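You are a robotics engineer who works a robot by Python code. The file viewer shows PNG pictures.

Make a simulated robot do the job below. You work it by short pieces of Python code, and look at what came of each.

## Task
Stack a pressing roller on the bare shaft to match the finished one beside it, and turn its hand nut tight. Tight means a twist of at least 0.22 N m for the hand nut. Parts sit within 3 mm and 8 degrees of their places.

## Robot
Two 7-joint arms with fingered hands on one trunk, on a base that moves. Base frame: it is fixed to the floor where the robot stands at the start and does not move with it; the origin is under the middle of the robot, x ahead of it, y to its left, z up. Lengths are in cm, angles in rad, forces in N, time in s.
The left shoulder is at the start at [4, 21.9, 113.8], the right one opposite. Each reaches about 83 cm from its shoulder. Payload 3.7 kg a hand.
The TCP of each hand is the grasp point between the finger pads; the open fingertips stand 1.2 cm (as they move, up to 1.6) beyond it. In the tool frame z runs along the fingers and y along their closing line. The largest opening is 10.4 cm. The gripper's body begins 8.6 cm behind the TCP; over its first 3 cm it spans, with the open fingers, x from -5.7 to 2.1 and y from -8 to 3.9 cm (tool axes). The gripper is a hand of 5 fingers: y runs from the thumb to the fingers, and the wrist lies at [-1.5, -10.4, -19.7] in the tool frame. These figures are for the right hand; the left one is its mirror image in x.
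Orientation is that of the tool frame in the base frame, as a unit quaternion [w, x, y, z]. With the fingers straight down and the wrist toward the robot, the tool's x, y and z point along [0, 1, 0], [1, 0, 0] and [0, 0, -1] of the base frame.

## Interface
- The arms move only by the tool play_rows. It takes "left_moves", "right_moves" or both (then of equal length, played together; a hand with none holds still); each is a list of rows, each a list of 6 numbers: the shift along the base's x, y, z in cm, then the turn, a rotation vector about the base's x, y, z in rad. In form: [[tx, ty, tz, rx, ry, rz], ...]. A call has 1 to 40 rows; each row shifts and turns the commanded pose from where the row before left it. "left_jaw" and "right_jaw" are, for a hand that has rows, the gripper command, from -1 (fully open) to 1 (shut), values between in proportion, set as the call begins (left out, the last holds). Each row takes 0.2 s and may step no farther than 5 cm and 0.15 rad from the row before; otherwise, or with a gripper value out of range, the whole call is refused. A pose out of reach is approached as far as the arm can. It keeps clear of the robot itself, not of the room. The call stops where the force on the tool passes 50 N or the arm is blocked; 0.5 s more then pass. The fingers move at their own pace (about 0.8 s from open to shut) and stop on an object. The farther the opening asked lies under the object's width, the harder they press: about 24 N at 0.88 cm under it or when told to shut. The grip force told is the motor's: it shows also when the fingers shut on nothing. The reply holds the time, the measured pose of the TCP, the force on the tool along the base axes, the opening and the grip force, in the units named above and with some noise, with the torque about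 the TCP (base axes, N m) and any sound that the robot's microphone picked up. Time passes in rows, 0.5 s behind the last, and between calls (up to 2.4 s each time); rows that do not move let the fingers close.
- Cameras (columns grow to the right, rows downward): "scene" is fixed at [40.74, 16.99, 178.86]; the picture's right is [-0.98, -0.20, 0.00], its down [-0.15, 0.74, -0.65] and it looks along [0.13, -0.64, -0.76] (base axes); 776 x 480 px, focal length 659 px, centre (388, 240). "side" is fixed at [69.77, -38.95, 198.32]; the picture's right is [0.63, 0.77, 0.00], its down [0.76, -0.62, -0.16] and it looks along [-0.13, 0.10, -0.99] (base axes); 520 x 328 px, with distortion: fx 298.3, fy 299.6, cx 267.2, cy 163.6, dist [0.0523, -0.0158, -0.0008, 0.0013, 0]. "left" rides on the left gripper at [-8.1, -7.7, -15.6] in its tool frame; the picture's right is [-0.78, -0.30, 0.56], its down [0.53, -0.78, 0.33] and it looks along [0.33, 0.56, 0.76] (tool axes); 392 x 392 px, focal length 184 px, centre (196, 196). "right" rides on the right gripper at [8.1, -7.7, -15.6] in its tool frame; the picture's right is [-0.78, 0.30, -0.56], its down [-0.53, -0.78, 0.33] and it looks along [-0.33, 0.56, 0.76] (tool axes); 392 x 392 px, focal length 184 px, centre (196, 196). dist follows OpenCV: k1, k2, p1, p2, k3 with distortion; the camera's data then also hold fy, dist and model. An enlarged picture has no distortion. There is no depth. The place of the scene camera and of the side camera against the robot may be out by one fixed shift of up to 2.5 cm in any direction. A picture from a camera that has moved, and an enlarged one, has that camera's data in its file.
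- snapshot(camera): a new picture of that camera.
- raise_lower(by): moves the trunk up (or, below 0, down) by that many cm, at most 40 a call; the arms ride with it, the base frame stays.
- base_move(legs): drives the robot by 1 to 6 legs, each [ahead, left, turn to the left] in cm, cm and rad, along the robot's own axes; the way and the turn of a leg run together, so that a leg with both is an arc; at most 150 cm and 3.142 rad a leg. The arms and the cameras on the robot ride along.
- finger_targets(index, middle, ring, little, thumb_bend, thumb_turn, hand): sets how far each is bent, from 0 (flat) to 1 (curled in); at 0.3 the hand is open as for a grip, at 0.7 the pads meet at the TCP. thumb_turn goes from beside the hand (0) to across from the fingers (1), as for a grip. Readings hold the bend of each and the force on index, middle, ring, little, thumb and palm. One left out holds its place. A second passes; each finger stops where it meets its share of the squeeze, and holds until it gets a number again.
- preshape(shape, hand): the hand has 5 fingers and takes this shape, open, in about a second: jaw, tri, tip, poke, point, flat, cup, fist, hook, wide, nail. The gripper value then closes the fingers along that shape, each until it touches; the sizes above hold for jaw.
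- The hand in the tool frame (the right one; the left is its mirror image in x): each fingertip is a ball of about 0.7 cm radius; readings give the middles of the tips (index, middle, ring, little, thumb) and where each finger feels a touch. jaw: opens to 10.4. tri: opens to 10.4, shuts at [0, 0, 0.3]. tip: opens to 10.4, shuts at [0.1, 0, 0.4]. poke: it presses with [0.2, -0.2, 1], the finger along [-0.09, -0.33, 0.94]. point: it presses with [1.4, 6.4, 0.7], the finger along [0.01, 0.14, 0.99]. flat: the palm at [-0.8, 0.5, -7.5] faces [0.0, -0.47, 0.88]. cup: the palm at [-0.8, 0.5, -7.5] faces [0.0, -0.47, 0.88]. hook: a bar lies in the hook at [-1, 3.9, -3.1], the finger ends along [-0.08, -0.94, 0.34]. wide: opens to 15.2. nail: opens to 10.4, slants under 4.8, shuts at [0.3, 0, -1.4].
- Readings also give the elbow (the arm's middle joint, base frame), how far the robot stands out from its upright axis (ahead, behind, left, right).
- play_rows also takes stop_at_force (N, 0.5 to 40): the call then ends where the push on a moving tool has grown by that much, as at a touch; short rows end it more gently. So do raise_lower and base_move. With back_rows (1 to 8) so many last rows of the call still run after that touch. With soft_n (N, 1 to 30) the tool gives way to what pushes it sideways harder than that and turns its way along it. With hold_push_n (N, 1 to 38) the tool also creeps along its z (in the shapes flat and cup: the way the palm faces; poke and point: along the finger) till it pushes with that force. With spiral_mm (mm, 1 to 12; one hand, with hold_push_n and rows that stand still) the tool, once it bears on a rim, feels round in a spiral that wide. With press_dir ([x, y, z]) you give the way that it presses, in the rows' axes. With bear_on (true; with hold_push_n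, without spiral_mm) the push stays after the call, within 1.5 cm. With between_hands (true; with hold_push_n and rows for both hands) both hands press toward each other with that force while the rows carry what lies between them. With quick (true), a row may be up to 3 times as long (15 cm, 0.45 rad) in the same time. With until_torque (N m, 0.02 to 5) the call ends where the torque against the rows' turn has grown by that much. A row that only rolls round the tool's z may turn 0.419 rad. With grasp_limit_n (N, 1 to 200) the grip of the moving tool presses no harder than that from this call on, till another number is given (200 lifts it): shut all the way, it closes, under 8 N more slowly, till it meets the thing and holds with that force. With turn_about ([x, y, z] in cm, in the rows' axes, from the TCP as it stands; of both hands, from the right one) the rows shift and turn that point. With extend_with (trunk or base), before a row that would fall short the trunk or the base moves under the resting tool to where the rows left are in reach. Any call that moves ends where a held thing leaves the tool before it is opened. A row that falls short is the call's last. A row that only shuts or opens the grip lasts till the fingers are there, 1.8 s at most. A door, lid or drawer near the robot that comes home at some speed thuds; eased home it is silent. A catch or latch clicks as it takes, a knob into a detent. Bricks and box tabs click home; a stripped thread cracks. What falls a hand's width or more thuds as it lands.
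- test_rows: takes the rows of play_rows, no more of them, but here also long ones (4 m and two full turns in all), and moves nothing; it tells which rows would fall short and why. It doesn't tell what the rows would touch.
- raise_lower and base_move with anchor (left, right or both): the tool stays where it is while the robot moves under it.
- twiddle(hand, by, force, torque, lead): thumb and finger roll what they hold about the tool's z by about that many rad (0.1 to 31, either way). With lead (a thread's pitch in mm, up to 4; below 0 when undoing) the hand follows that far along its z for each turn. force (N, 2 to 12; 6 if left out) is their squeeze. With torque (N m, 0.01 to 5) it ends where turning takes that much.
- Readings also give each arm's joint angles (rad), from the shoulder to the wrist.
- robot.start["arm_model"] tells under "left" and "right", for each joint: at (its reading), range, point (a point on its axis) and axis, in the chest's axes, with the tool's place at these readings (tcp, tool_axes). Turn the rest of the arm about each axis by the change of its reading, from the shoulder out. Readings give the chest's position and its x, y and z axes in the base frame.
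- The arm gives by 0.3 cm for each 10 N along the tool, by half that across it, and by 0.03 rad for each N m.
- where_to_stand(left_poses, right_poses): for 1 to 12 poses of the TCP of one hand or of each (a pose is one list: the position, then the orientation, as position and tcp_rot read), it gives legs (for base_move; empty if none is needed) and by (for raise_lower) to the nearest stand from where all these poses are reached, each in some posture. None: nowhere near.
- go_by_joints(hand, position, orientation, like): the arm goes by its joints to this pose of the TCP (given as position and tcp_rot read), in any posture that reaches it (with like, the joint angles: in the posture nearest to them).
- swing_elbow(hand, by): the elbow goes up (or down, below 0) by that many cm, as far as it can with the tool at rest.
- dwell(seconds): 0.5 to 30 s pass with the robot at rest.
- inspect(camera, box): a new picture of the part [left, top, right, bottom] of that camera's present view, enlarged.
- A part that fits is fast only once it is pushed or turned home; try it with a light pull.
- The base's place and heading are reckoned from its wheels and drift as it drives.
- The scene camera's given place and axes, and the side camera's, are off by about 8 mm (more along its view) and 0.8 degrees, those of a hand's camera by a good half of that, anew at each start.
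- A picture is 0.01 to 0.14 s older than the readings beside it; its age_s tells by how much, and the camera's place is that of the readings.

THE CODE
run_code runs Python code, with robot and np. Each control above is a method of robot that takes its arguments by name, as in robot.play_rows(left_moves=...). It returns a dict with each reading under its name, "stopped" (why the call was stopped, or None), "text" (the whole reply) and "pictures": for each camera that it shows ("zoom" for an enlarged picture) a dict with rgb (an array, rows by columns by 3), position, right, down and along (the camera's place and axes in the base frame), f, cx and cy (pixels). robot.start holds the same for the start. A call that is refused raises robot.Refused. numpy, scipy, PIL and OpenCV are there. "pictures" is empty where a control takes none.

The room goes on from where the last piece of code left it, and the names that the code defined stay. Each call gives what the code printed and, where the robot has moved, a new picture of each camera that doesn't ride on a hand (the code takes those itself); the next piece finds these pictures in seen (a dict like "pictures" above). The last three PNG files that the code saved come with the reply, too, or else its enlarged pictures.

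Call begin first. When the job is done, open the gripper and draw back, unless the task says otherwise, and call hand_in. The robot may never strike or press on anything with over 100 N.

Request:
begin()

```text
The code runs in /workdir/runs/start0.
time: 0.0
left_position: [42.6, -1.39, 125.35]
left_tcp_rot: [-0.001, 0.708, 0.707, 0.001]
left_ft_force: [0.4, -0.7, 0.5]
left_ft_torque: [-0.02, -0.01, 0.02]
left_finger_gap: 10.37
left_gripper_force: 0.0
left_shape: jaw
left_bend: [0.3, 0.3, 0.3, 0.3, 0.3, 0.97]
left_finger forces: [0.1, 0.0, 0.0, 0.0, 0.0, 0.0]
left_fingertips: [[-0.54, 5.84, 0.26], [1.09, 5.94, 0.48], [2.82, 5.97, -0.03], [4.4, 5.68, -1.87], [0.0, -5.93, 0.25]]
left_joint angles: [2.208, 0.215, -1.292, 1.503, 1.543, -1.845, 1.283]
left_elbow: [28.76, 26.98, 132.83]
right_position: [30.94, -38.16, 126.93]
right_tcp_rot: [0.0, 0.707, 0.707, 0.0]
right_ft_force: [0.0, 0.8, 0.1]
right_ft_torque: [-0.01, -0.03, -0.01]
right_finger_gap: 10.38
right_gripper_force: 0.0
right_shape: jaw
right_bend: [0.3, 0.3, 0.3, 0.3, 0.3, 0.97]
right_finger forces: [0.0, 0.0, 0.0, 0.0, 0.0, 0.0]
right_fingertips: [[0.57, 5.79, 0.32], [-1.09, 5.83, 0.46], [-2.79, 5.91, 0.02], [-4.29, 5.71, -1.95], [-0.04, -5.86, 0.14]]
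right_joint angles: [0.354, 2.005, 0.524, 1.813, -1.119, 1.655, -2.705]
right_elbow: [0.59, -50.23, 127.78]
trunk travel left (down, up): [-37.5, 9.6]
robot x, y, heading: [-0.25, 0.11, 0.004]
stands out: [50.2, 36.0, 33.4, 58.0]
chest position: [0.11, -0.15, 113.8]
chest axes: [[1.0, 0.0, -0.0007], [0.0, 1.0, 0.0018], [0.0007, -0.0018, 1.0]]
at 0 s; pictures: scene, side
```

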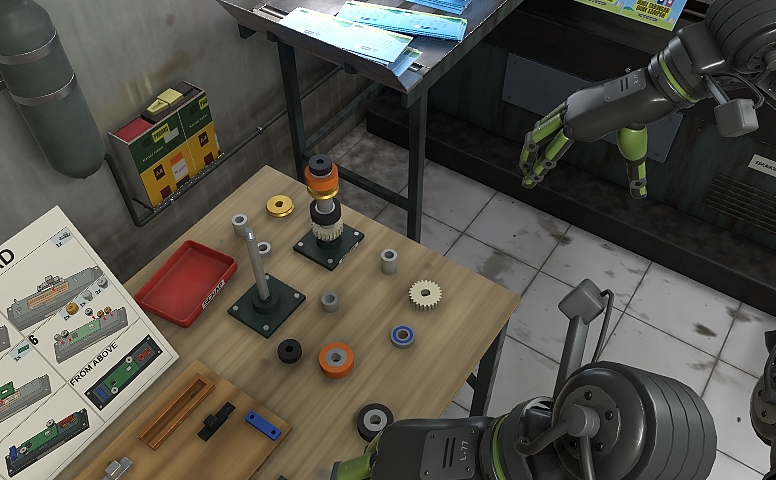

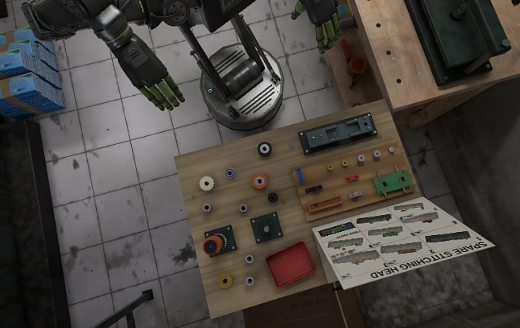

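```python
from PIL import Image
import os
print(os.getcwd())
print(robot.start.keys())
def save(p,name):
    Image.fromarray(np.asarray(p['rgb']).astype(np.uint8)).save(name)
r=robot.inspect(camera='scene',box=[270,140,390,280])
print(r.keys()); print({k:v for k,v in r['pictures']['zoom'].items() if k!='rgb'}, r['pictures']['zoom']['rgb'].shape)
z1=r['pictures']['zoom']; save(z1,'z1.png')
r=robot.inspect(camera='scene',box=[200,180,460,450])
z2=r['pictures']['zoom']; save(z2,'z2.png')
r=robot.inspect(camera='side',box=[170,130,330,310])
z3=r['pictures']['zoom']; save(z3,'z3.png')
print(robot.start['arm_model'])
```

```text
/workdir/runs/start0
dict_keys(['stopped', 'text', 'time', 'left_position', 'left_tcp_rot', 'left_ft_force', 'left_ft_torque', 'left_finger_gap', 'left_gripper_force', 'left_shape', 'left_bend', 'left_finger forces', 'left_fingertips', 'left_joint angles', 'left_elbow', 'right_position', 'right_tcp_rot', 'right_ft_force', 'right_ft_torque', 'right_finger_gap', 'right_gripper_force', 'right_shape', 'right_bend', 'right_finger forces', 'right_fingertips', 'right_joint angles', 'right_elbow', 'trunk travel left (down, up)', 'robot x, y, heading', 'stands out', 'chest position', 'chest axes', 'pictures', 'arm_model'])
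dict_keys(['stopped', 'text', '3.43 times; it has an f, cx and cy of its own', 'pictures'])
{'position': array([ 40.74,  16.99, 178.86]), 'right': array([-0.9802, -0.1978,  0.    ]), 'down': array([-0.1497,  0.7417, -0.6538]), 'along': array([ 0.1293, -0.6408, -0.7567]), 'f': 2260.8, 'cx': 586.9, 'cy': 342.9, 'age_s': 0.081} (480, 776, 3)
{'left': {'at': [2.20837, 0.2145, -1.29224, 1.5022, 1.54305, -1.84569, 1.28334], 'range': [[-1.15192, 2.96706], [-0.40143, 2.56563], [-2.56563, 2.56563], [0.03491, 2.51327], [-2.86234, 2.86234], [-2.00713, 2.00713], [-3.00197, 3.00197]], 'point': [[3.92, 15.27, 0.03], [3.92, 22.12, 0.02], [11.39, 24.16, 5.56], [28.81, 27.03, 19.16], [30.88, 18.94, 23.87], [31.97, 0.59, 31.51], [35.28, 0.58, 27.12]], 'axis': [[0.0, -1.0, 0.0018], [-0.5958, 0.0015, 0.8031], [-0.7847, -0.2138, -0.5818], [0.6198, -0.27, -0.7368], [-0.0543, 0.9219, -0.3835], [-0.7654, -0.2851, -0.577], [-0.6025, 0.0021, 0.7981]], 'slides': [False, False, False, False, False, False, False], 'tcp': [42.43, -0.96, 11.79], 'tool_axes': [[0.0, 1.0, -0.0026], [1.0, 0.0, 0.0008], [0.0008, -0.0026, -1.0]]}, 'right': {'at': [0.35413, 2.00538, 0.52377, 1.81322, -1.11823, 1.65405, -2.70561], 'range': [[-1.15192, 2.96706], [-0.40143, 2.56563], [-2.56563, 2.56563], [0.03491, 2.51327], [-2.86234, 2.86234], [-2.00713, 2.00713], [-3.00197, 3.00197]], 'point': [[3.92, -14.85, 0.09], [3.92, -21.71, 0.1], [2.53, -30.33, 3.87], [0.59, -50.03, 14.13], [6.9, -47.72, 20.96], [20.25, -39.3, 33.09], [23.56, -39.31, 28.7]], 'axis': [[0.0, -1.0, 0.0018], [-0.9377, -0.0006, -0.3474], [-0.1463, -0.9063, 0.3965], [-0.7418, 0.3656, 0.5622], [0.6704, 0.4232, 0.6094], [-0.3379, 0.9054, -0.2569], [0.6025, -0.0016, -0.7981]], 'slides': [False, False, False, False, False, False, False], 'tcp': [30.71, -37.84,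 13.37], 'tool_axes': [[-0.0011, 1.0, -0.0028], [1.0, 0.0011, 0.0009], [0.0009, -0.0028, -1.0]]}}
at 0 s; pictures: z1.png, z2.png, z3.png
```

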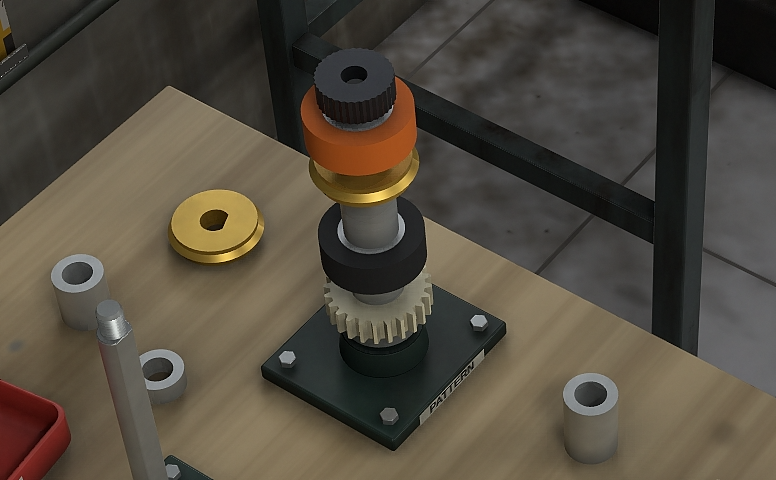

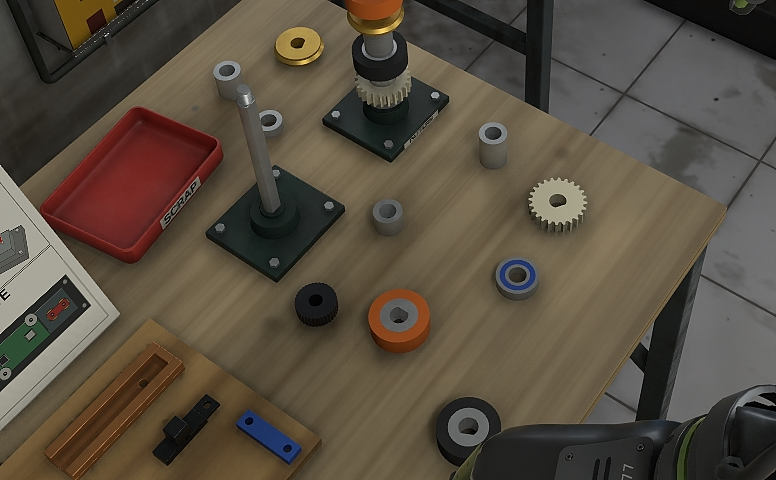

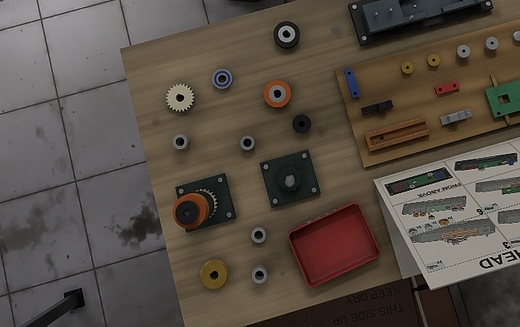

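```python
def zoom(cam,box,name=None):
    r=robot.inspect(camera=cam,box=box)
    z=r['pictures']['zoom']
    if name: save(z,name)
    return z
za=zoom('scene',[260,145,390,225],'z1.png')
zb=zoom('scene',[260,195,390,275],'z2.png')
zc=zoom('scene',[200,205,330,345],'z3.png')
for k in ['scene','side']:
    print({a:b for a,b in robot.start['pictures'][k].items() if a!='rgb'})
print({a:b for a,b in z3.items() if a!='rgb'})
```

```text
{'position': array([ 40.74,  16.99, 178.86]), 'right': array([-0.9802, -0.1978,  0.    ]), 'down': array([-0.1497,  0.7417, -0.6538]), 'along': array([ 0.1293, -0.6408, -0.7567]), 'f': 659.4, 'cx': 388.0, 'cy': 240.0, 'age_s': 0.081}
{'position': array([ 69.77, -38.95, 198.32]), 'right': array([0.6335, 0.7738, 0.    ]), 'down': array([ 0.7632, -0.6249, -0.1644]), 'along': array([-0.1272,  0.1041, -0.9864]), 'f': 298.3, 'cx': 267.2, 'cy': 163.6, 'fy': 299.6, 'dist': array([ 0.0523, -0.0158, -0.0008,  0.0013,  0.    ]), 'model': 'radial', 'age_s': 0.077}
{'position': array([ 69.77, -38.95, 198.32]), 'right': array([0.6335, 0.7738, 0.    ]), 'down': array([ 0.7632, -0.6249, -0.1644]), 'along': array([-0.1272,  0.1041, -0.9864]), 'f': 549.6, 'cx': 291.4, 'cy': 61.5, 'age_s': 0.077}
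at 0 s; pictures: z1.png, z2.png, z3.png
```

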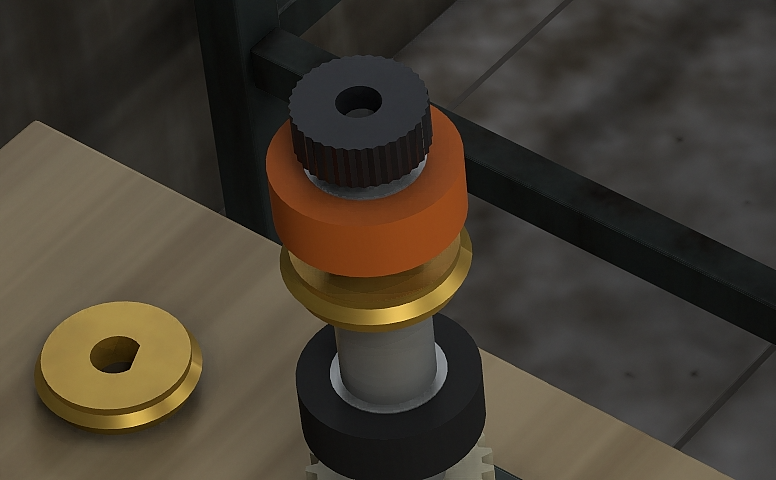

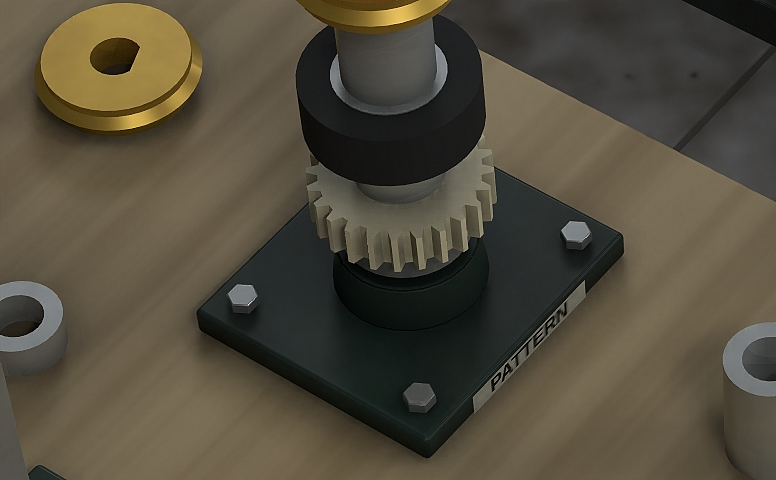

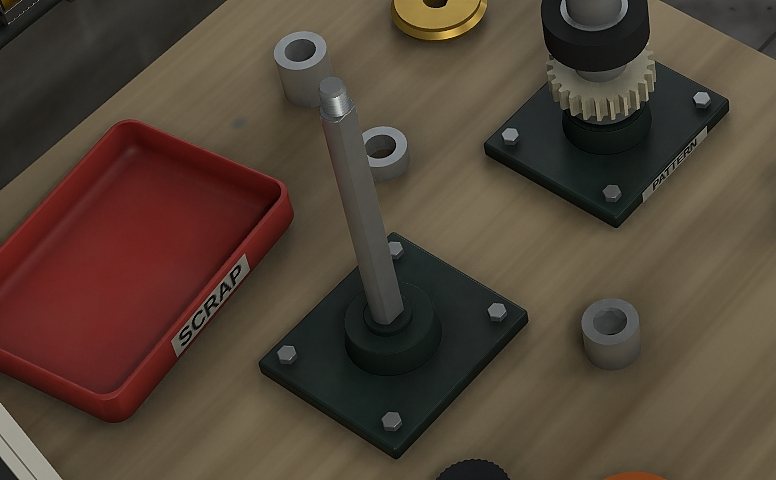

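```python
def ray(p,u,v):
    d=np.array(p['along'])+np.array(p['right'])*(u-p['cx'])/p['f']+np.array(p['down'])*(v-p['cy'])/p.get('fy',p['f'])
    return np.array(p['position'],float), d/np.linalg.norm(d)
def tri(obs):
    A=np.zeros((3,3));b=np.zeros(3)
    rs=[ray(*o) for o in obs]
    for o,d in rs:
        M=np.eye(3)-np.outer(d,d);A+=M;b+=M@o
    x=np.linalg.solve(A,b)
    return x,[float(np.linalg.norm(np.cross(x-o,d))) for o,d in rs]
def proj(p,X):
    d=np.array(X,float)-np.array(p['position'])
    z=d@np.array(p['along'])
    return np.array([p['cx']+p['f']*(d@np.array(p['right']))/z, p['cy']+p.get('fy',p['f'])*(d@np.array(p['down']))/z])
def onz(p,u,v,z):
    o,d=ray(p,u,v); return o+d*(z-o[2])/d[2]
np.set_printoptions(precision=2,suppress=True)
pts={'brass':((298,44),(214,275)),'gear':((558,201),(180,97)),'bearing':((517,274),(222,78)),'orange':((399,315),(277,94)),'nut':((315,300),(301,124)),'black':((468,425),(286,35)),'A':((493,132),(180,142)),'B':((388,210),(247,143)),'C':((227,71),(259,275)),'D':((268,119),(258,235)),'shaft':((244,91),(289,183)),'corner':((726,207),(121,48))}
for k,(a,b) in pts.items():
    print(k,*tri([(z2,*a),(z3,*b)]))
print('pat',*tri([(z1,354,74),(z3,187,213)]))
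s1=zoom('side',[185,195,310,300],'z1.png')
s2=zoom('side',[185,135,310,225],'z2.png')
s3=zoom('scene',[270,270,450,390],'z3.png')
```

```text
brass [ 78.35 -64.97  87.65] [0.16456130893135024, 0.16456130893134494]
gear [ 47.34 -49.07  88.8 ] [0.25108575418918855, 0.2510857541891922]
bearing [ 49.66 -40.21  88.9 ] [0.24436691209828276, 0.24436691209826855]
orange [ 59.08 -33.76  89.21] [0.13217004295363372, 0.1321700429536346]
nut [ 66.73 -33.82  89.14] [0.1672171035287244, 0.16721710352871336]
black [ 50.95 -24.79  89.39] [0.14559992614055287, 0.14559992614053188]
A [ 54.71 -54.15  91.28] [0.1958830935121789, 0.19588309351218453]
B [ 62.86 -44.4   89.38] [0.12965194726319, 0.12965194726317414]
C [ 83.53 -57.94  89.72] [0.13495980598336973, 0.13495980598336682]
D [ 77.89 -53.74  88.25] [0.16268785918530917, 0.16268785918528517]
shaft [ 73.41 -42.24 106.22] [0.16927265838540842, 0.16927265838540886]
corner [ 31.51 -52.4   87.7 ] [0.2935471556175554, 0.29354715561755423]
pat [ 66.7  -57.83 107.3 ] [0.226488228112614, 0.22648822811262068]
at 0 s; pictures: z1.png, z2.png, z3.png
```

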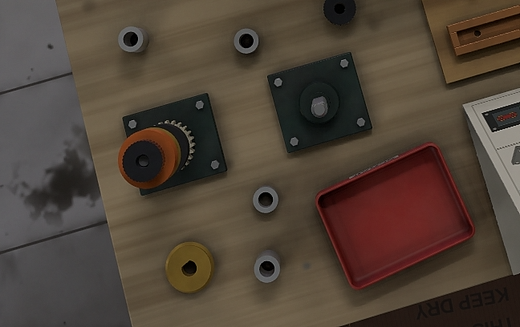

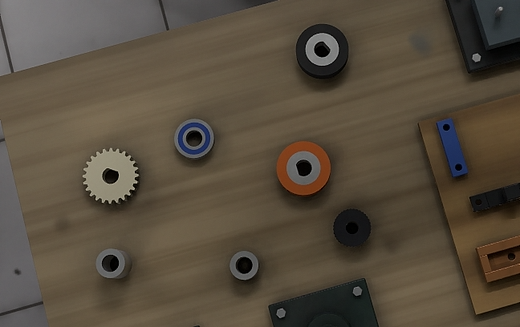

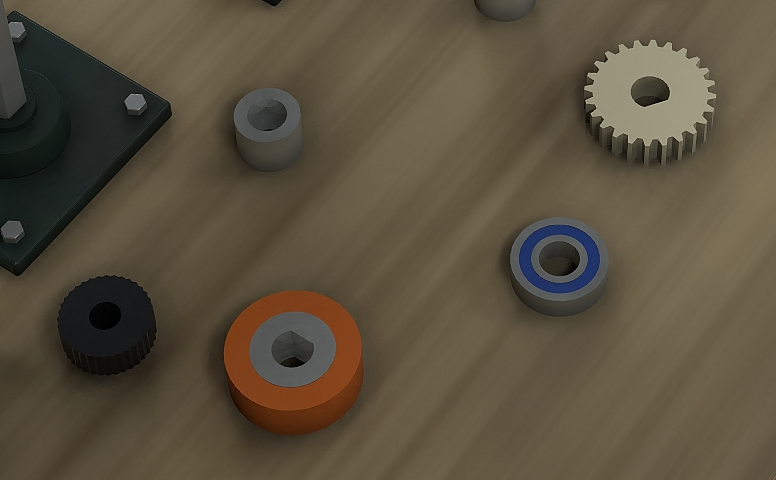

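```python
sd=robot.start['pictures']['side']; sc=robot.start['pictures']['scene']
for uv in [(174,156),(386,100),(210,318),(340,283),(395,109),(520,72),(313,228),(420,197),(495,248),(345,289)]:
    print(uv,onz(sd,*uv,87.3))
print(onz(sc,520,296,87.3),onz(sc,266,165,87.3),onz(sc,440,418,87.3))
print('leg',onz(sc,470,420,40),onz(sc,470,420,60))
zz=zoom('side',[130,0,430,190],'z1.png')
zz=zoom('side',[260,90,520,328],'z2.png')
for c in ['left','right']:
    r=robot.snapshot(camera=c); print(r['pictures'].keys()); 
    globals()['h_'+c]=r['pictures'][c]
im=np.concatenate([h_left['rgb'],h_right['rgb']],1); Image.fromarray(im).save('z3.png')
print({a:b for a,b in h_right.items() if a!='rgb'})
```

```text
(174, 156) [ 30.83 -52.72  87.3 ]
(386, 100) [65.46 24.63 87.3 ]
(210, 318) [ 84.76 -76.92  87.3 ]
(340, 283) [104.76 -34.32  87.3 ]
(395, 109) [70.36 24.83 87.3 ]
(520, 72) [90.68 73.82 87.3 ]
(313, 228) [ 84.34 -29.32  87.3 ]
(420, 197) [100.97   8.65  87.3 ]
(495, 248) [131.22  16.84  87.3 ]
(345, 289) [107.38 -34.28  87.3 ]
[ 31.76 -52.61  87.3 ] [ 84.71 -75.41  87.3 ] [ 41.88 -27.77  87.3 ]
leg [ 35.77 -51.75  40.  ] [ 36.49 -41.85  60.  ]
dict_keys(['left'])
dict_keys(['right'])
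{'position': array([ 23.21, -29.99, 142.48]), 'right': array([ 0.3 , -0.78,  0.56]), 'down': array([-0.78, -0.54, -0.33]), 'along': array([ 0.56, -0.33, -0.76]), 'f': 183.7, 'cx': 196.0, 'cy': 196.0, 'age_s': 0.09}
at 0 s; pictures: z1.png, z2.png, z3.png
```

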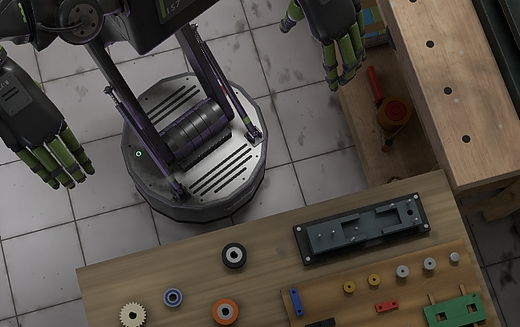

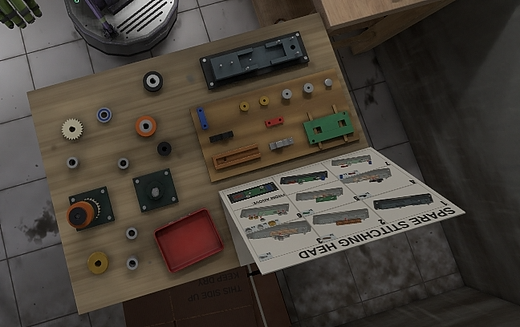

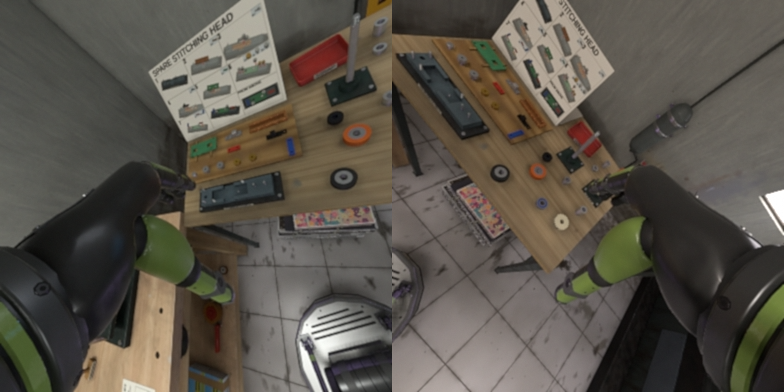

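```python
a1=zoom('left',[200,170,392,392],'z1.png')
a2=zoom('right',[0,130,200,330],'z2.png')
print(a1['rgb'].shape)
for uv in [(415,238),(300,190),(370,133),(776,360),(520,225)]:
    print(uv,onz(sc,*uv,0))
```

```text
(392, 392, 3)
(415, 238) [  61.98 -137.33    0.  ]
(300, 190) [ 109.4  -152.64    0.  ]
(370, 133) [  90.32 -190.78    0.  ]
(776, 360) [ -56.22 -110.1     0.  ]
(520, 225) [  25.43 -151.13    0.  ]
at 0 s; pictures: z1.png, z2.png
```

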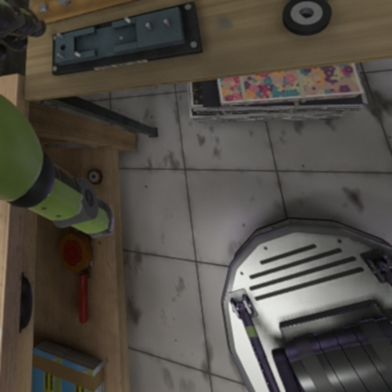

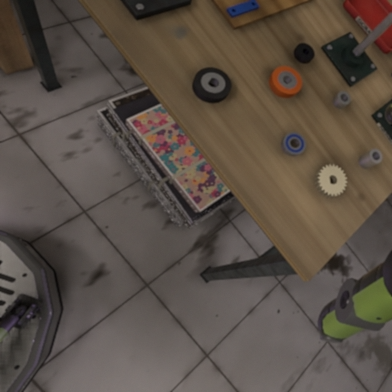

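```python
TH=-0.422
na=np.array([np.cos(TH),np.sin(TH),0]); nb=np.array([-np.sin(TH),np.cos(TH),0])
def ab(X): return np.array([X@na,X@nb,X[2]])
def W(a,b,z): return a*na+b*nb+np.array([0,0,z])
print('crate L',ab(onz(a1,192,121,0)),ab(onz(a2,97,112,0)), ab(tri([(a1,219,79),(a2,126,119)])[0]))
print('crate R',ab(onz(a1,365,110,0)),ab(onz(a2,180,227,0)))
print('leg L',ab(onz(a1,156,133,0)),ab(onz(a2,52,88,0)))
print('leg R',ab(onz(a2,205,277,0)))
print('base front',onz(a1,290,218,20),onz(a2,62,285,20))
print('bench', ab(onz(sd,392,108,90)),ab(onz(sd,352,0,90)), onz(sd,392,108,90),onz(sd,352,0,90))
```

```text
crate L [58.5  31.33  0.  ] [57.04 33.82  0.  ] [56.29 13.09 50.82]
crate R [ 59.52 -19.94   0.  ] [ 55.   -13.16   0.  ]
leg L [54.23 45.9   0.  ] [51.41 46.48  0.  ]
leg R [ 51.58 -31.7    0.  ]
base front [27.74 -6.39 20.  ] [ 19.22 -18.54  20.  ]
bench [53.97 49.08 90.  ] [ 6.58 48.36 90.  ] [69.34 22.67 90.  ] [25.81 41.42 90.  ]
at 0 s; pictures: none, as the robot has not moved
```

```python
r=robot.base_move(legs=[[0,0,-0.426],[19.5,4.5,0]])
print(r['text'])
```

```text
time: 3.5
left_position: [58.29, -22.16, 125.34]
left_tcp_rot: [-0.001, 0.838, 0.545, 0.0]
left_ft_force: [0.3, 0.3, -0.5]
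left_ft_torque: [-0.01, 0.03, 0.0]
left_finger_gap: 10.38
left_gripper_force: 0.1
left_shape: jaw
left_bend: [0.3, 0.3, 0.3, 0.3, 0.3, 0.97]
left_finger forces: [0.1, 0.0, 0.0, 0.0, 0.0, 0.0]
left_fingertips: [[-0.54, 5.84, 0.26], [1.09, 5.94, 0.48], [2.82, 5.97, -0.03], [4.4, 5.68, -1.87], [0.0, -5.93, 0.25]]
left_joint angles: [2.208, 0.215, -1.293, 1.501, 1.543, -1.847, 1.281]
left_elbow: [57.15, 9.15, 133.14]
right_position: [32.47, -51.13, 126.74]
right_tcp_rot: [-0.001, 0.838, 0.545, -0.001]
right_ft_force: [0.1, -0.2, -0.3]
right_ft_torque: [-0.01, 0.0, 0.0]
right_finger_gap: 10.36
right_gripper_force: 0.1
right_shape: jaw
right_bend: [0.3, 0.3, 0.3, 0.3, 0.3, 0.97]
right_finger forces: [0.0, 0.1, 0.0, 0.0, 0.0, 0.0]
right_fingertips: [[0.57, 5.79, 0.32], [-1.09, 5.83, 0.46], [-2.79, 5.91, 0.02], [-4.29, 5.71, -1.95], [-0.04, -5.86, 0.14]]
right_joint angles: [0.353, 2.005, 0.524, 1.813, -1.117, 1.655, -2.705]
right_elbow: [-0.01, -49.85, 127.65]
trunk travel left (down, up): [-37.5, 9.6]
robot x, y, heading: [19.43, -3.33, -0.42]
stands out: [50.4, 35.9, 33.4, 57.9]
chest position: [19.91, -3.78, 113.85]
chest axes: [[0.914, -0.4056, -0.0018], [0.4056, 0.914, 0.0014], [0.0011, -0.0019, 1.0]]
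at 3 s; pictures: scene, side
```

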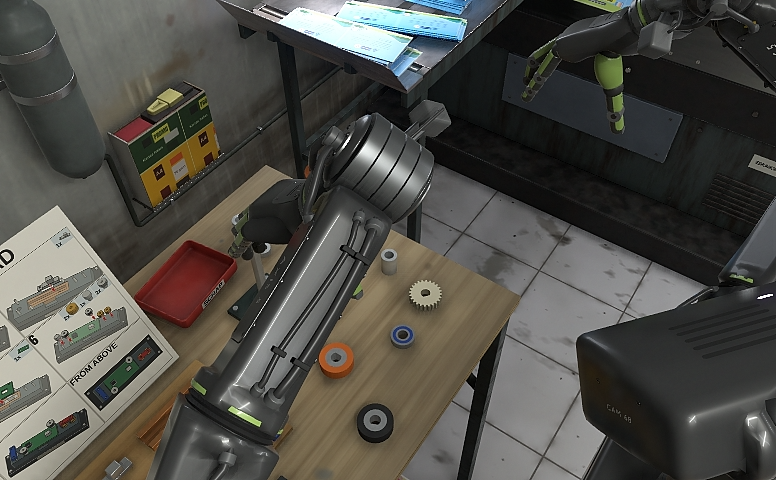

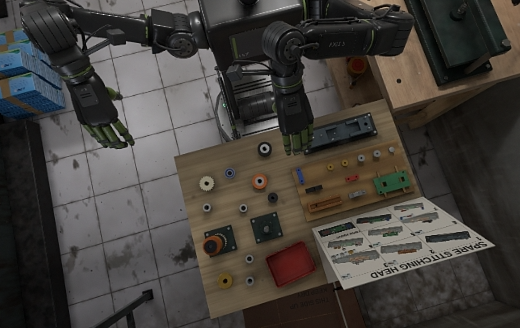

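```python
from scipy.spatial.transform import Rotation as Rot
from scipy.optimize import least_squares
AM=robot.start['arm_model']
LAST=r
def q2R(q): return Rot.from_quat([q[1],q[2],q[3],q[0]]).as_matrix()
def R2q(R):
    q=Rot.from_matrix(R).as_quat(); return [float(q[3]),float(q[0]),float(q[1]),float(q[2])]
def rv(v): return Rot.from_rotvec(v).as_matrix()
def fk_chest(h,q,allp=False):
    m=AM[h]; R=np.eye(3); t=np.zeros(3); P=[]
    for i in range(7):
        a=np.array(m['axis'][i]);a=a/np.linalg.norm(a); p=np.array(m['point'][i])
        P.append(R@p+t)
        Ri=rv(a*(q[i]-m['at'][i])); ti=p-Ri@p
        t=R@ti+t; R=R@Ri
    pos=R@np.array(m['tcp'])+t; Rt=R@np.array(m['tool_axes']).T
    return (pos,Rt,P) if allp else (pos,Rt)
def chest(r=None):
    r=r or LAST
    return np.array(r['chest position']),np.array(r['chest axes']).T
def fk(h,q,ch=None):
    c,C=ch or chest(); p,R,P=fk_chest(h,q,True); return c+C@p,C@R,[c+C@x for x in P]
for h in ['left','right']:
    p,R,P=fk(h,r[h+'_joint angles']); print(p,r[h+'_position'],Rot.from_matrix(R.T@q2R(r[h+'_tcp_rot'])).as_rotvec(),P[3],r[h+'_elbow'])
def ik(h,pos,R,q0=None,ch=None,n=30,seed=0):
    rng=np.random.default_rng(seed); lo,hi=np.array(AM[h]['range']).T; out=[]
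    mid=(lo+hi)/2
    def res(q,qq):
        p,Rr,_=fk(h,q,ch); return np.r_[p-pos,20*Rot.from_matrix(Rr.T@R).as_rotvec(),0.02*(q-qq)]
    starts=[np.clip(q0,lo+1e-3,hi-1e-3)] if q0 is not None else [rng.uniform(lo,hi) for _ in range(n)]
    for s in starts:
        o=least_squares(res,s,bounds=(lo,hi),args=(s if q0 is not None else mid,),max_nfev=60)
        e=np.linalg.norm(o.fun[:6]); marg=min((o.x-lo).min(),(hi-o.x).min())
        out.append((e,marg,o.x))
    return out
# tool orientation: yaw = heading of tool y relative to table normal; tilt about tool y (index side up)
def Rtool(yaw,tilt=0,pitch=0,h='right'):
    R0=np.array([[0,1,0],[1,0,0],[0,0,-1.]])
    s=1 if h=='right' else -1
    return rv([0,0,TH+yaw])@R0@rv([pitch,0,0])@rv([0,s*tilt,0])
R=Rtool(0,0.5); print(R.T@np.array([0,0,1]))
for h in ['left','right']:
    print(h,ab(np.array(r[h+'_position'])))
```

```text
[ 58.38 -21.84 125.54] [58.29, -22.16, 125.34] [-0.  0.  0.] [ 57.24   9.22 132.98] [57.15, 9.15, 133.14]
[ 32.64 -50.83 127.07] [32.47, -51.13, 126.74] [-0. -0.  0.] [  0.19 -49.79 127.9 ] [-0.01, -49.85, 127.65]
[ 0.48  0.   -0.88]
left [ 62.25   3.66 125.34]
right [ 50.56 -33.35 126.74]
at 3 s; pictures: none, as the robot has not moved
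```

```python
def pose(h,r=None):
    r=r or LAST
    return np.array(r[h+'_position'],float),q2R(r[h+'_tcp_rot'])
def upd(r):
    global LAST
    if 'right_position' in r: LAST=r
    return r
def rows_to(p0,R0,p1,R1,step=3.0,rstep=0.12,n=None):
    d=np.array(p1,float)-p0; w=Rot.from_matrix(R1@R0.T).as_rotvec()
    n=n or max(1,int(np.ceil(max(np.linalg.norm(d)/step,np.linalg.norm(w)/rstep))))
    return [[float(x) for x in np.r_[d/n,w/n]] for _ in range(n)]
def brief(r,h='right'):
    p,R=pose(h,r)
    print(h,'t',r['time'],'ab',ab(p),'F',r[h+'_ft_force'],'T',r[h+'_ft_torque'],'gap',r[h+'_finger_gap'],'grip',r[h+'_gripper_force'],'ff',r[h+'_finger forces'],'q',r[h+'_joint angles'],'elb',ab(np.array(r[h+'_elbow'])),'stopped',r['stopped'])
    extra=[k for k in r if k not in robot.start and k not in ('pictures',)]
    for k in extra: print('   ',k,':',r[k])
def goto(h,p,R=None,step=3.0,rstep=0.12,test=False,quiet=False,**kw):
    p0,R0=pose(h); R=R0 if R is None else R
    rows=rows_to(p0,R0,p,R,step,rstep)
    if test:
        t=robot.test_rows(**{h+'_moves':rows[:40]}); print(t['text']); return t
    for i in range(0,len(rows),40):
        r=upd(robot.play_rows(**{h+'_moves':rows[i:i+40]},**kw))
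        if r['stopped']: break
    if not quiet: brief(r,h)
    return r
def campose(h,p,R):
    s=1 if h=='right' else -1
    return p+R@np.array([s*8.1,-7.7,-15.6]), R@np.array([-s*0.33,0.56,0.76])
for h,p,R in [('right',W(66,-42,100),Rtool(0.3,0,0.925)),('left',W(66,22,106),Rtool(-0.3,0,0.925))]:
    c,al=campose(h,p,R); print(h,ab(c),ab(al), 'z',ab(R[:,2]))
    o=ik(h,p,R,q0=np.array(LAST[h+'_joint angles']))[0]; print(o, ab(fk(h,o[2])[2][3]))
    goto(h,p,R,test=True)
```

```text
right [ 71.08 -31.95 115.54] [-0.16 -0.4  -0.9 ] z [-0.76 -0.24 -0.6 ]
(np.float64(6.2418817751957985), np.float64(4.440892098500626e-16), array([-1.15,  2.18,  1.12,  1.28, -1.46,  1.73, -3.  ])) [ 42.03 -41.96 121.04]
right hand would fall short: row 7, 8, 9, 10, 11 (row 7: joint 1, 7 at its end (1 is at the shoulder); short by 0.7 cm and 0.017 rad; another posture of the arm reaches the last pose; with extend_with the robot looks for a place from which the rows are in reach)
right fingertips at the last pose, as now bent (base frame): [[46.3, -64.9, 95.4], [46.1, -66.6, 95.3], [46.2, -68.3, 95.5], [47.4, -70.0, 96.8], [39.3, -64.7, 104.8]]
left [ 71.08  11.95 121.54] [-0.16  0.4  -0.9 ] z [-0.76  0.24 -0.6 ]
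(np.float64(4.072750573854022e-05), np.float64(5.773159728050814e-15), array([ 1.8 ,  0.42, -1.56,  1.12,  1.84, -2.01,  0.45])) [ 52.52  38.02 120.61]
every row is in reach
left fingertips at the last pose, as now bent (base frame): [[71.1, -9.4, 101.3], [72.2, -8.1, 101.2], [73.6, -7.1, 101.3], [75.6, -6.8, 102.7], [66.2, -4.3, 110.7]]
at 3 s; pictures: scene, side
```

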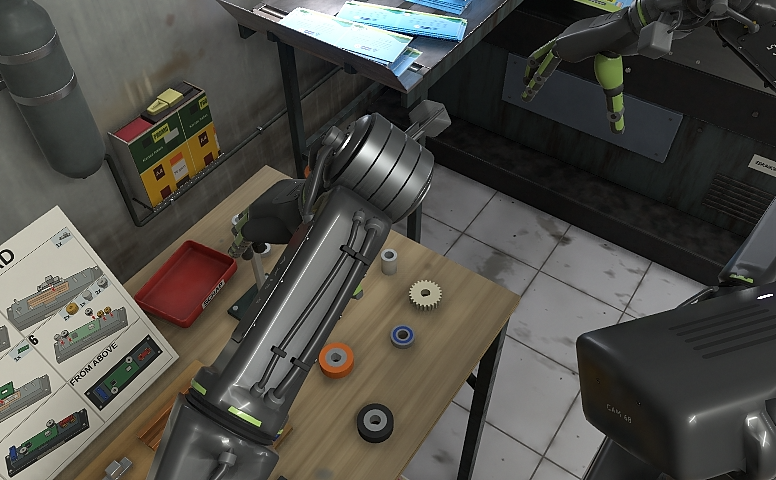

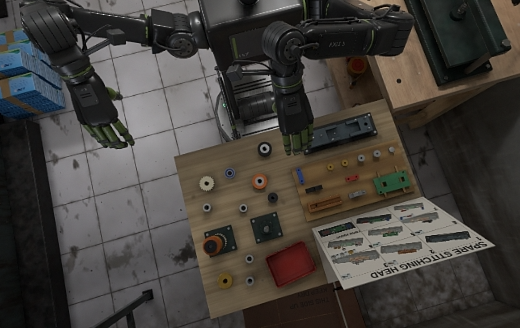

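```python
def Rtool(yaw,tilt=0,pitch=0,h='right'):
    R0=np.array([[0,1,0],[1,0,0],[0,0,-1.]])
    s=1 if h=='right' else -1
    return rv([0,0,TH+yaw])@R0@rv([-pitch,0,0])@rv([0,s*tilt,0])
def show(h,p,R,n=16,ch=None,k=5):
    o=[x for x in ik(h,p,R,n=n,ch=ch) if x[0]<0.2]
    o.sort(key=lambda x:-x[1]); last=[]
    for e,m,q in o:
        if any(np.linalg.norm(q-l)<0.3 for l in last): continue
        last.append(q)
        P=fk(h,q,ch)[2]
        print('  marg %.2f'%m,q,'elbow',ab(P[3]),'wrist',ab(P[5]))
        if len(last)>=k: break
    if not o: print('  none')
for h,p,R in [('right',W(66,-42,100),Rtool(0.3,0,0.925)),('left',W(66,22,106),Rtool(-0.3,0,0.925)),('right',W(84.2,-8.5,108),Rtool(-0.3,0.5)),('right',W(84.2,-8.5,92),Rtool(-0.3,0.5)),('right',W(63,-25,89),Rtool(-0.3,0.5))]:
    c,al=campose(h,p,R); print(h,ab(p),ab(c),ab(al), 'z',ab(R[:,2]))
    show(h,p,R)
```

```text
right [ 66. -42. 100.] [ 47.28 -39.31 103.24] [ 1.   -0.04 -0.01] z [ 0.76  0.24 -0.6 ]
  marg 0.70 [ 0.63  1.83 -1.19  1.81  1.16  0.64  0.41] elbow [ 20.8  -48.14 119.44] wrist [ 45.39 -49.95 103.52]
  marg 0.70 [ 0.05  0.53  0.83  1.81  1.56 -1.1  -0.83] elbow [ 26.54 -34.28  87.4 ] wrist [ 45.39 -49.95 103.53]
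  marg 0.70 [-0.34  0.85  0.69  1.81 -1.15  0.63  2.19] elbow [ 18.68 -41.72  94.61] wrist [ 45.39 -49.95 103.53]
  marg 0.70 [-0.13  0.68  0.75  1.81 -1.41  0.87  2.29] elbow [ 22.26 -37.93  90.06] wrist [ 45.39 -49.95 103.53]
  marg 0.58 [-0.57  1.02  0.7   1.81 -0.76  0.44  1.93] elbow [ 16.75 -44.68  99.98] wrist [ 45.39 -49.95 103.53]
left [ 66.  22. 106.] [ 47.28  19.31 109.24] [ 1.    0.04 -0.01] z [ 0.76 -0.24 -0.6 ]
  none
right [ 84.2  -8.5 108. ] [ 76.73  -6.58 125.57] [ 0.56 -0.09 -0.83] z [ 0.14  0.46 -0.88]
  marg 0.88 [ 1.7   0.66 -1.42  1.44 -1.91  1.13 -1.82] elbow [ 49.84 -34.73 117.54] wrist [ 71.04 -15.7  124.59]
  marg 0.74 [ 1.53  0.62 -1.14  1.44 -2.06  1.27 -1.89] elbow [ 50.72 -33.76 113.53] wrist [ 71.04 -15.71 124.59]
  marg 0.49 [ 1.27  0.44 -0.66  1.44  0.79 -1.52  1.07] elbow [ 52.14 -29.24 106.67] wrist [ 71.03 -15.71 124.58]
  marg 0.31 [ 1.13  0.18 -0.26  1.44  0.44 -1.7   0.81] elbow [ 52.91 -21.95 102.36] wrist [ 71.03 -15.71 124.58]
  marg 0.26 [ 2.23  0.52 -2.31  1.44  1.75 -0.63  1.37] elbow [ 46.88 -31.38 130.24] wrist [ 71.03 -15.71 124.59]
right [84.2 -8.5 92. ] [ 76.73  -6.58 109.57] [ 0.56 -0.09 -0.83] z [ 0.14  0.46 -0.88]
  marg 0.99 [ 1.2   0.65 -1.17  1.49  0.85 -1.02  1.33] elbow [ 48.75 -34.49 105.13] wrist [ 71.03 -15.71 108.58]
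  marg 0.73 [ 1.54  0.68 -1.69  1.49 -2.13  0.79 -1.6 ] elbow [ 49.65 -35.34 112.86] wrist [ 71.04 -15.7  108.59]
  marg 0.73 [ 0.88  0.41 -0.57  1.49  0.58 -1.28  1.  ] elbow [ 47.61 -28.5   96.39] wrist [ 71.03 -15.71 108.58]
  marg 0.66 [ 1.39  0.68 -1.46  1.49 -2.2   0.9  -1.69] elbow [ 49.26 -35.35 109.36] wrist [ 71.04 -15.7  108.59]
  marg 0.55 [ 1.16  0.63 -1.1   1.49 -2.32  1.05 -1.85] elbow [ 48.63 -34.11 104.09] wrist [ 71.04 -15.71 108.59]
right [ 63. -25.  89.] [ 55.53 -23.08 106.57] [ 0.56 -0.09 -0.83] z [ 0.14  0.46 -0.88]
  marg 0.32 [-0.49  1.91 -0.01  2.2   0.53 -0.4   2.02] elbow [ 30.68 -46.83 122.33] wrist [ 49.84 -32.21 105.59]
  marg 0.32 [-0.07  0.94  0.15  2.2   0.91 -1.18  0.93] elbow [ 24.44 -42.78  95.37] wrist [ 49.83 -32.21 105.58]
  marg 0.32 [ 0.24  1.51 -0.52  2.2   0.89 -0.68  1.4 ] elbow [ 26.23 -48.58 111.56] wrist [ 49.83 -32.21 105.59]
  marg 0.31 [-0.06  1.43 -0.17  2.2  -2.22  0.76 -1.83] elbow [ 25.54 -48.32 108.94] wrist [ 49.84 -32.21 105.59]
  marg 0.31 [ 0.35  1.52 -0.63  2.2  -2.25  0.67 -1.73] elbow [ 26.32 -48.59 111.87] wrist [ 49.84 -32.2  105.59]
at 3 s; pictures: none, as the robot has not moved
```

```python
def simpath(h,p,R,n=10,q=None):
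    p0,R0=pose(h); q=np.array(LAST[h+'_joint angles']) if q is None else q
    w=Rot.from_matrix(R@R0.T).as_rotvec()
    for i in range(1,n+1):
        e,m,q=ik(h,p0+(p-p0)*i/n,rv(w*i/n)@R0,q0=q)[0]
        print('   %.2f %.2f'%(e,m),q,ab(fk(h,q)[2][3]))
for p,R in [(W(74,22,108),Rtool(-0.6,0.2,0.7,'left'))]:
    c,al=campose('left',p,R); print(ab(p),ab(c),ab(al), 'z',ab(R[:,2]))
    show('left',p,R)
    simpath('left',p,R)
    goto('left',p,R,test=True)
```

```text
[ 74.  22. 108.] [ 57.42  27.48 115.96] [ 0.88 -0.39 -0.26] z [ 0.41 -0.52 -0.75]
  marg 0.60 [ 0.9   1.02 -0.63  1.91  1.48 -0.64  0.03] elbow [ 38.22  53.31 104.23] wrist [ 60.33  37.89 115.83]
  marg 0.60 [ 0.7   0.73 -0.22  1.91  1.32 -0.98 -0.05] elbow [40.32 47.66 96.71] wrist [ 60.33  37.89 115.83]
  marg 0.42 [ 2.05  1.15 -2.09  1.91 -0.71  0.09  2.58] elbow [ 36.87  55.1  119.68] wrist [ 60.32  37.88 115.83]
  marg 0.40 [-0.75  2.16  0.56  1.91 -1.87 -0.21 -2.4 ] elbow [ 37.23  52.75 126.18] wrist [ 60.33  37.89 115.83]
  marg 0.30 [-0.85  2.09  0.71  1.91  0.98  0.12  0.98] elbow [ 37.03  53.84 123.84] wrist [ 60.33  37.89 115.84]
   0.00 0.26 [ 2.14  0.32 -1.29  1.65  1.48 -1.75  1.27] [ 48.99  35.2  130.98]
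   0.00 0.35 [ 2.08  0.44 -1.28  1.78  1.41 -1.65  1.24] [ 49.04  38.67 128.71]
   0.00 0.46 [ 2.01  0.55 -1.27  1.89  1.35 -1.54  1.2 ] [ 48.62  42.01 126.18]
   0.00 0.54 [ 1.93  0.67 -1.26  1.97  1.28 -1.42  1.14] [ 47.68  45.15 123.47]
   0.00 0.48 [ 1.84  0.79 -1.26  2.04  1.22 -1.27  1.06] [ 46.21  48.03 120.74]
   0.00 0.44 [ 1.75  0.9  -1.26  2.07  1.18 -1.1   0.97] [ 44.28  50.53 118.19]
   0.00 0.43 [ 1.65  1.   -1.26  2.08  1.17 -0.91  0.85] [ 42.09  52.55 116.04]
   0.00 0.46 [ 1.57  1.08 -1.27  2.05  1.2  -0.71  0.7 ] [ 39.96  54.05 114.4 ]
   0.00 0.51 [ 1.49  1.15 -1.29  2.    1.33 -0.5   0.47] [ 38.22  55.01 113.2 ]
   0.00 0.60 [ 1.34  1.17 -1.23  1.91  1.65 -0.37  0.03] [ 37.21  55.42 111.38]
every row is in reach
left fingertips at the last pose, as now bent (base frame): [[78.1, -14.3, 111.8], [79.7, -13.7, 111.5], [81.2, -12.9, 111.6], [82.2, -10.9, 112.6], [74.0, -6.4, 104.2]]
at 3 s; pictures: scene, side
```

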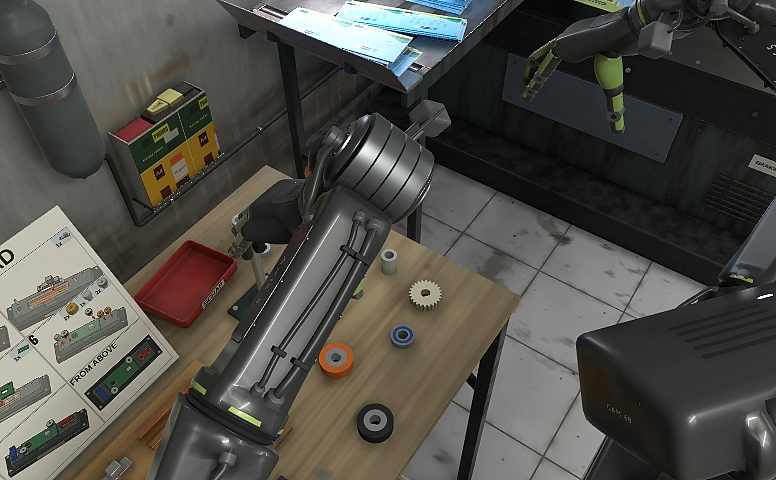

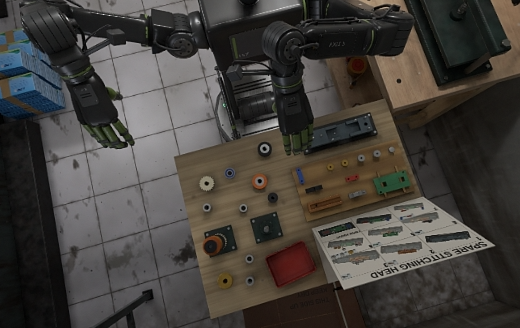

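```python
zz=zoom('side',[350,0,520,110],'z1.png')
for uv in [(415,20),(440,85),(490,68)]:
    print(ab(onz(sd,*uv,93)))
def snap(c,name=None,scale=2):
    p=robot.snapshot(camera=c)['pictures'][c]
    if name: Image.fromarray(p['rgb']).resize((p['rgb'].shape[1]*scale,p['rgb'].shape[0]*scale),Image.BICUBIC).save(name)
    return p
hl=snap('left','z2.png')
```

```text
[23.23 67.85 93.  ]
[50.87 67.81 93.  ]
[49.43 88.46 93.  ]
at 3 s; pictures: z1.png, z2.png
```

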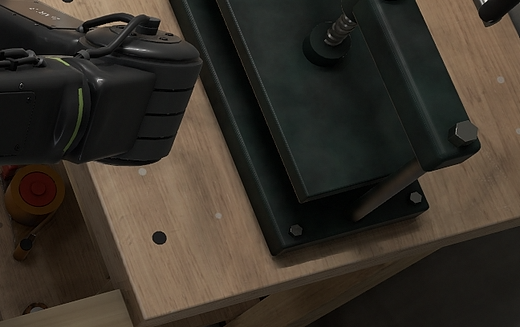

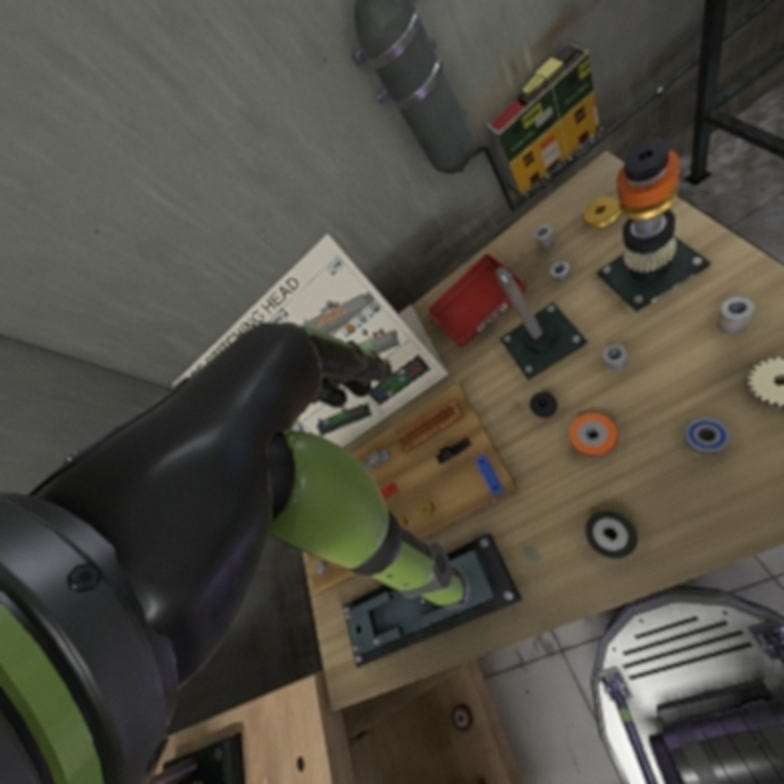

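```python
r=goto('left',W(75,18,108),Rtool(-0.45,0.1,0.8,'left'))
hl=snap('left','z1.png')
```

```text
left t 6.4 ab [ 74.66  18.01 108.22] F [0.7, -1.0, 0.1] T [-0.03, -0.02, 0.01] gap 10.38 grip 0.2 ff [0.1, 0.0, 0.1, 0.1, 0.0, 0.0] q [1.424, 1.087, -1.375, 2.108, 0.389, -0.525, 1.234] elb [ 39.83  53.78 111.87] stopped None
    left joints allow a turn about the tool's z of : [5.585, -2.269]
at 6 s; pictures: scene, side, z1.png
```

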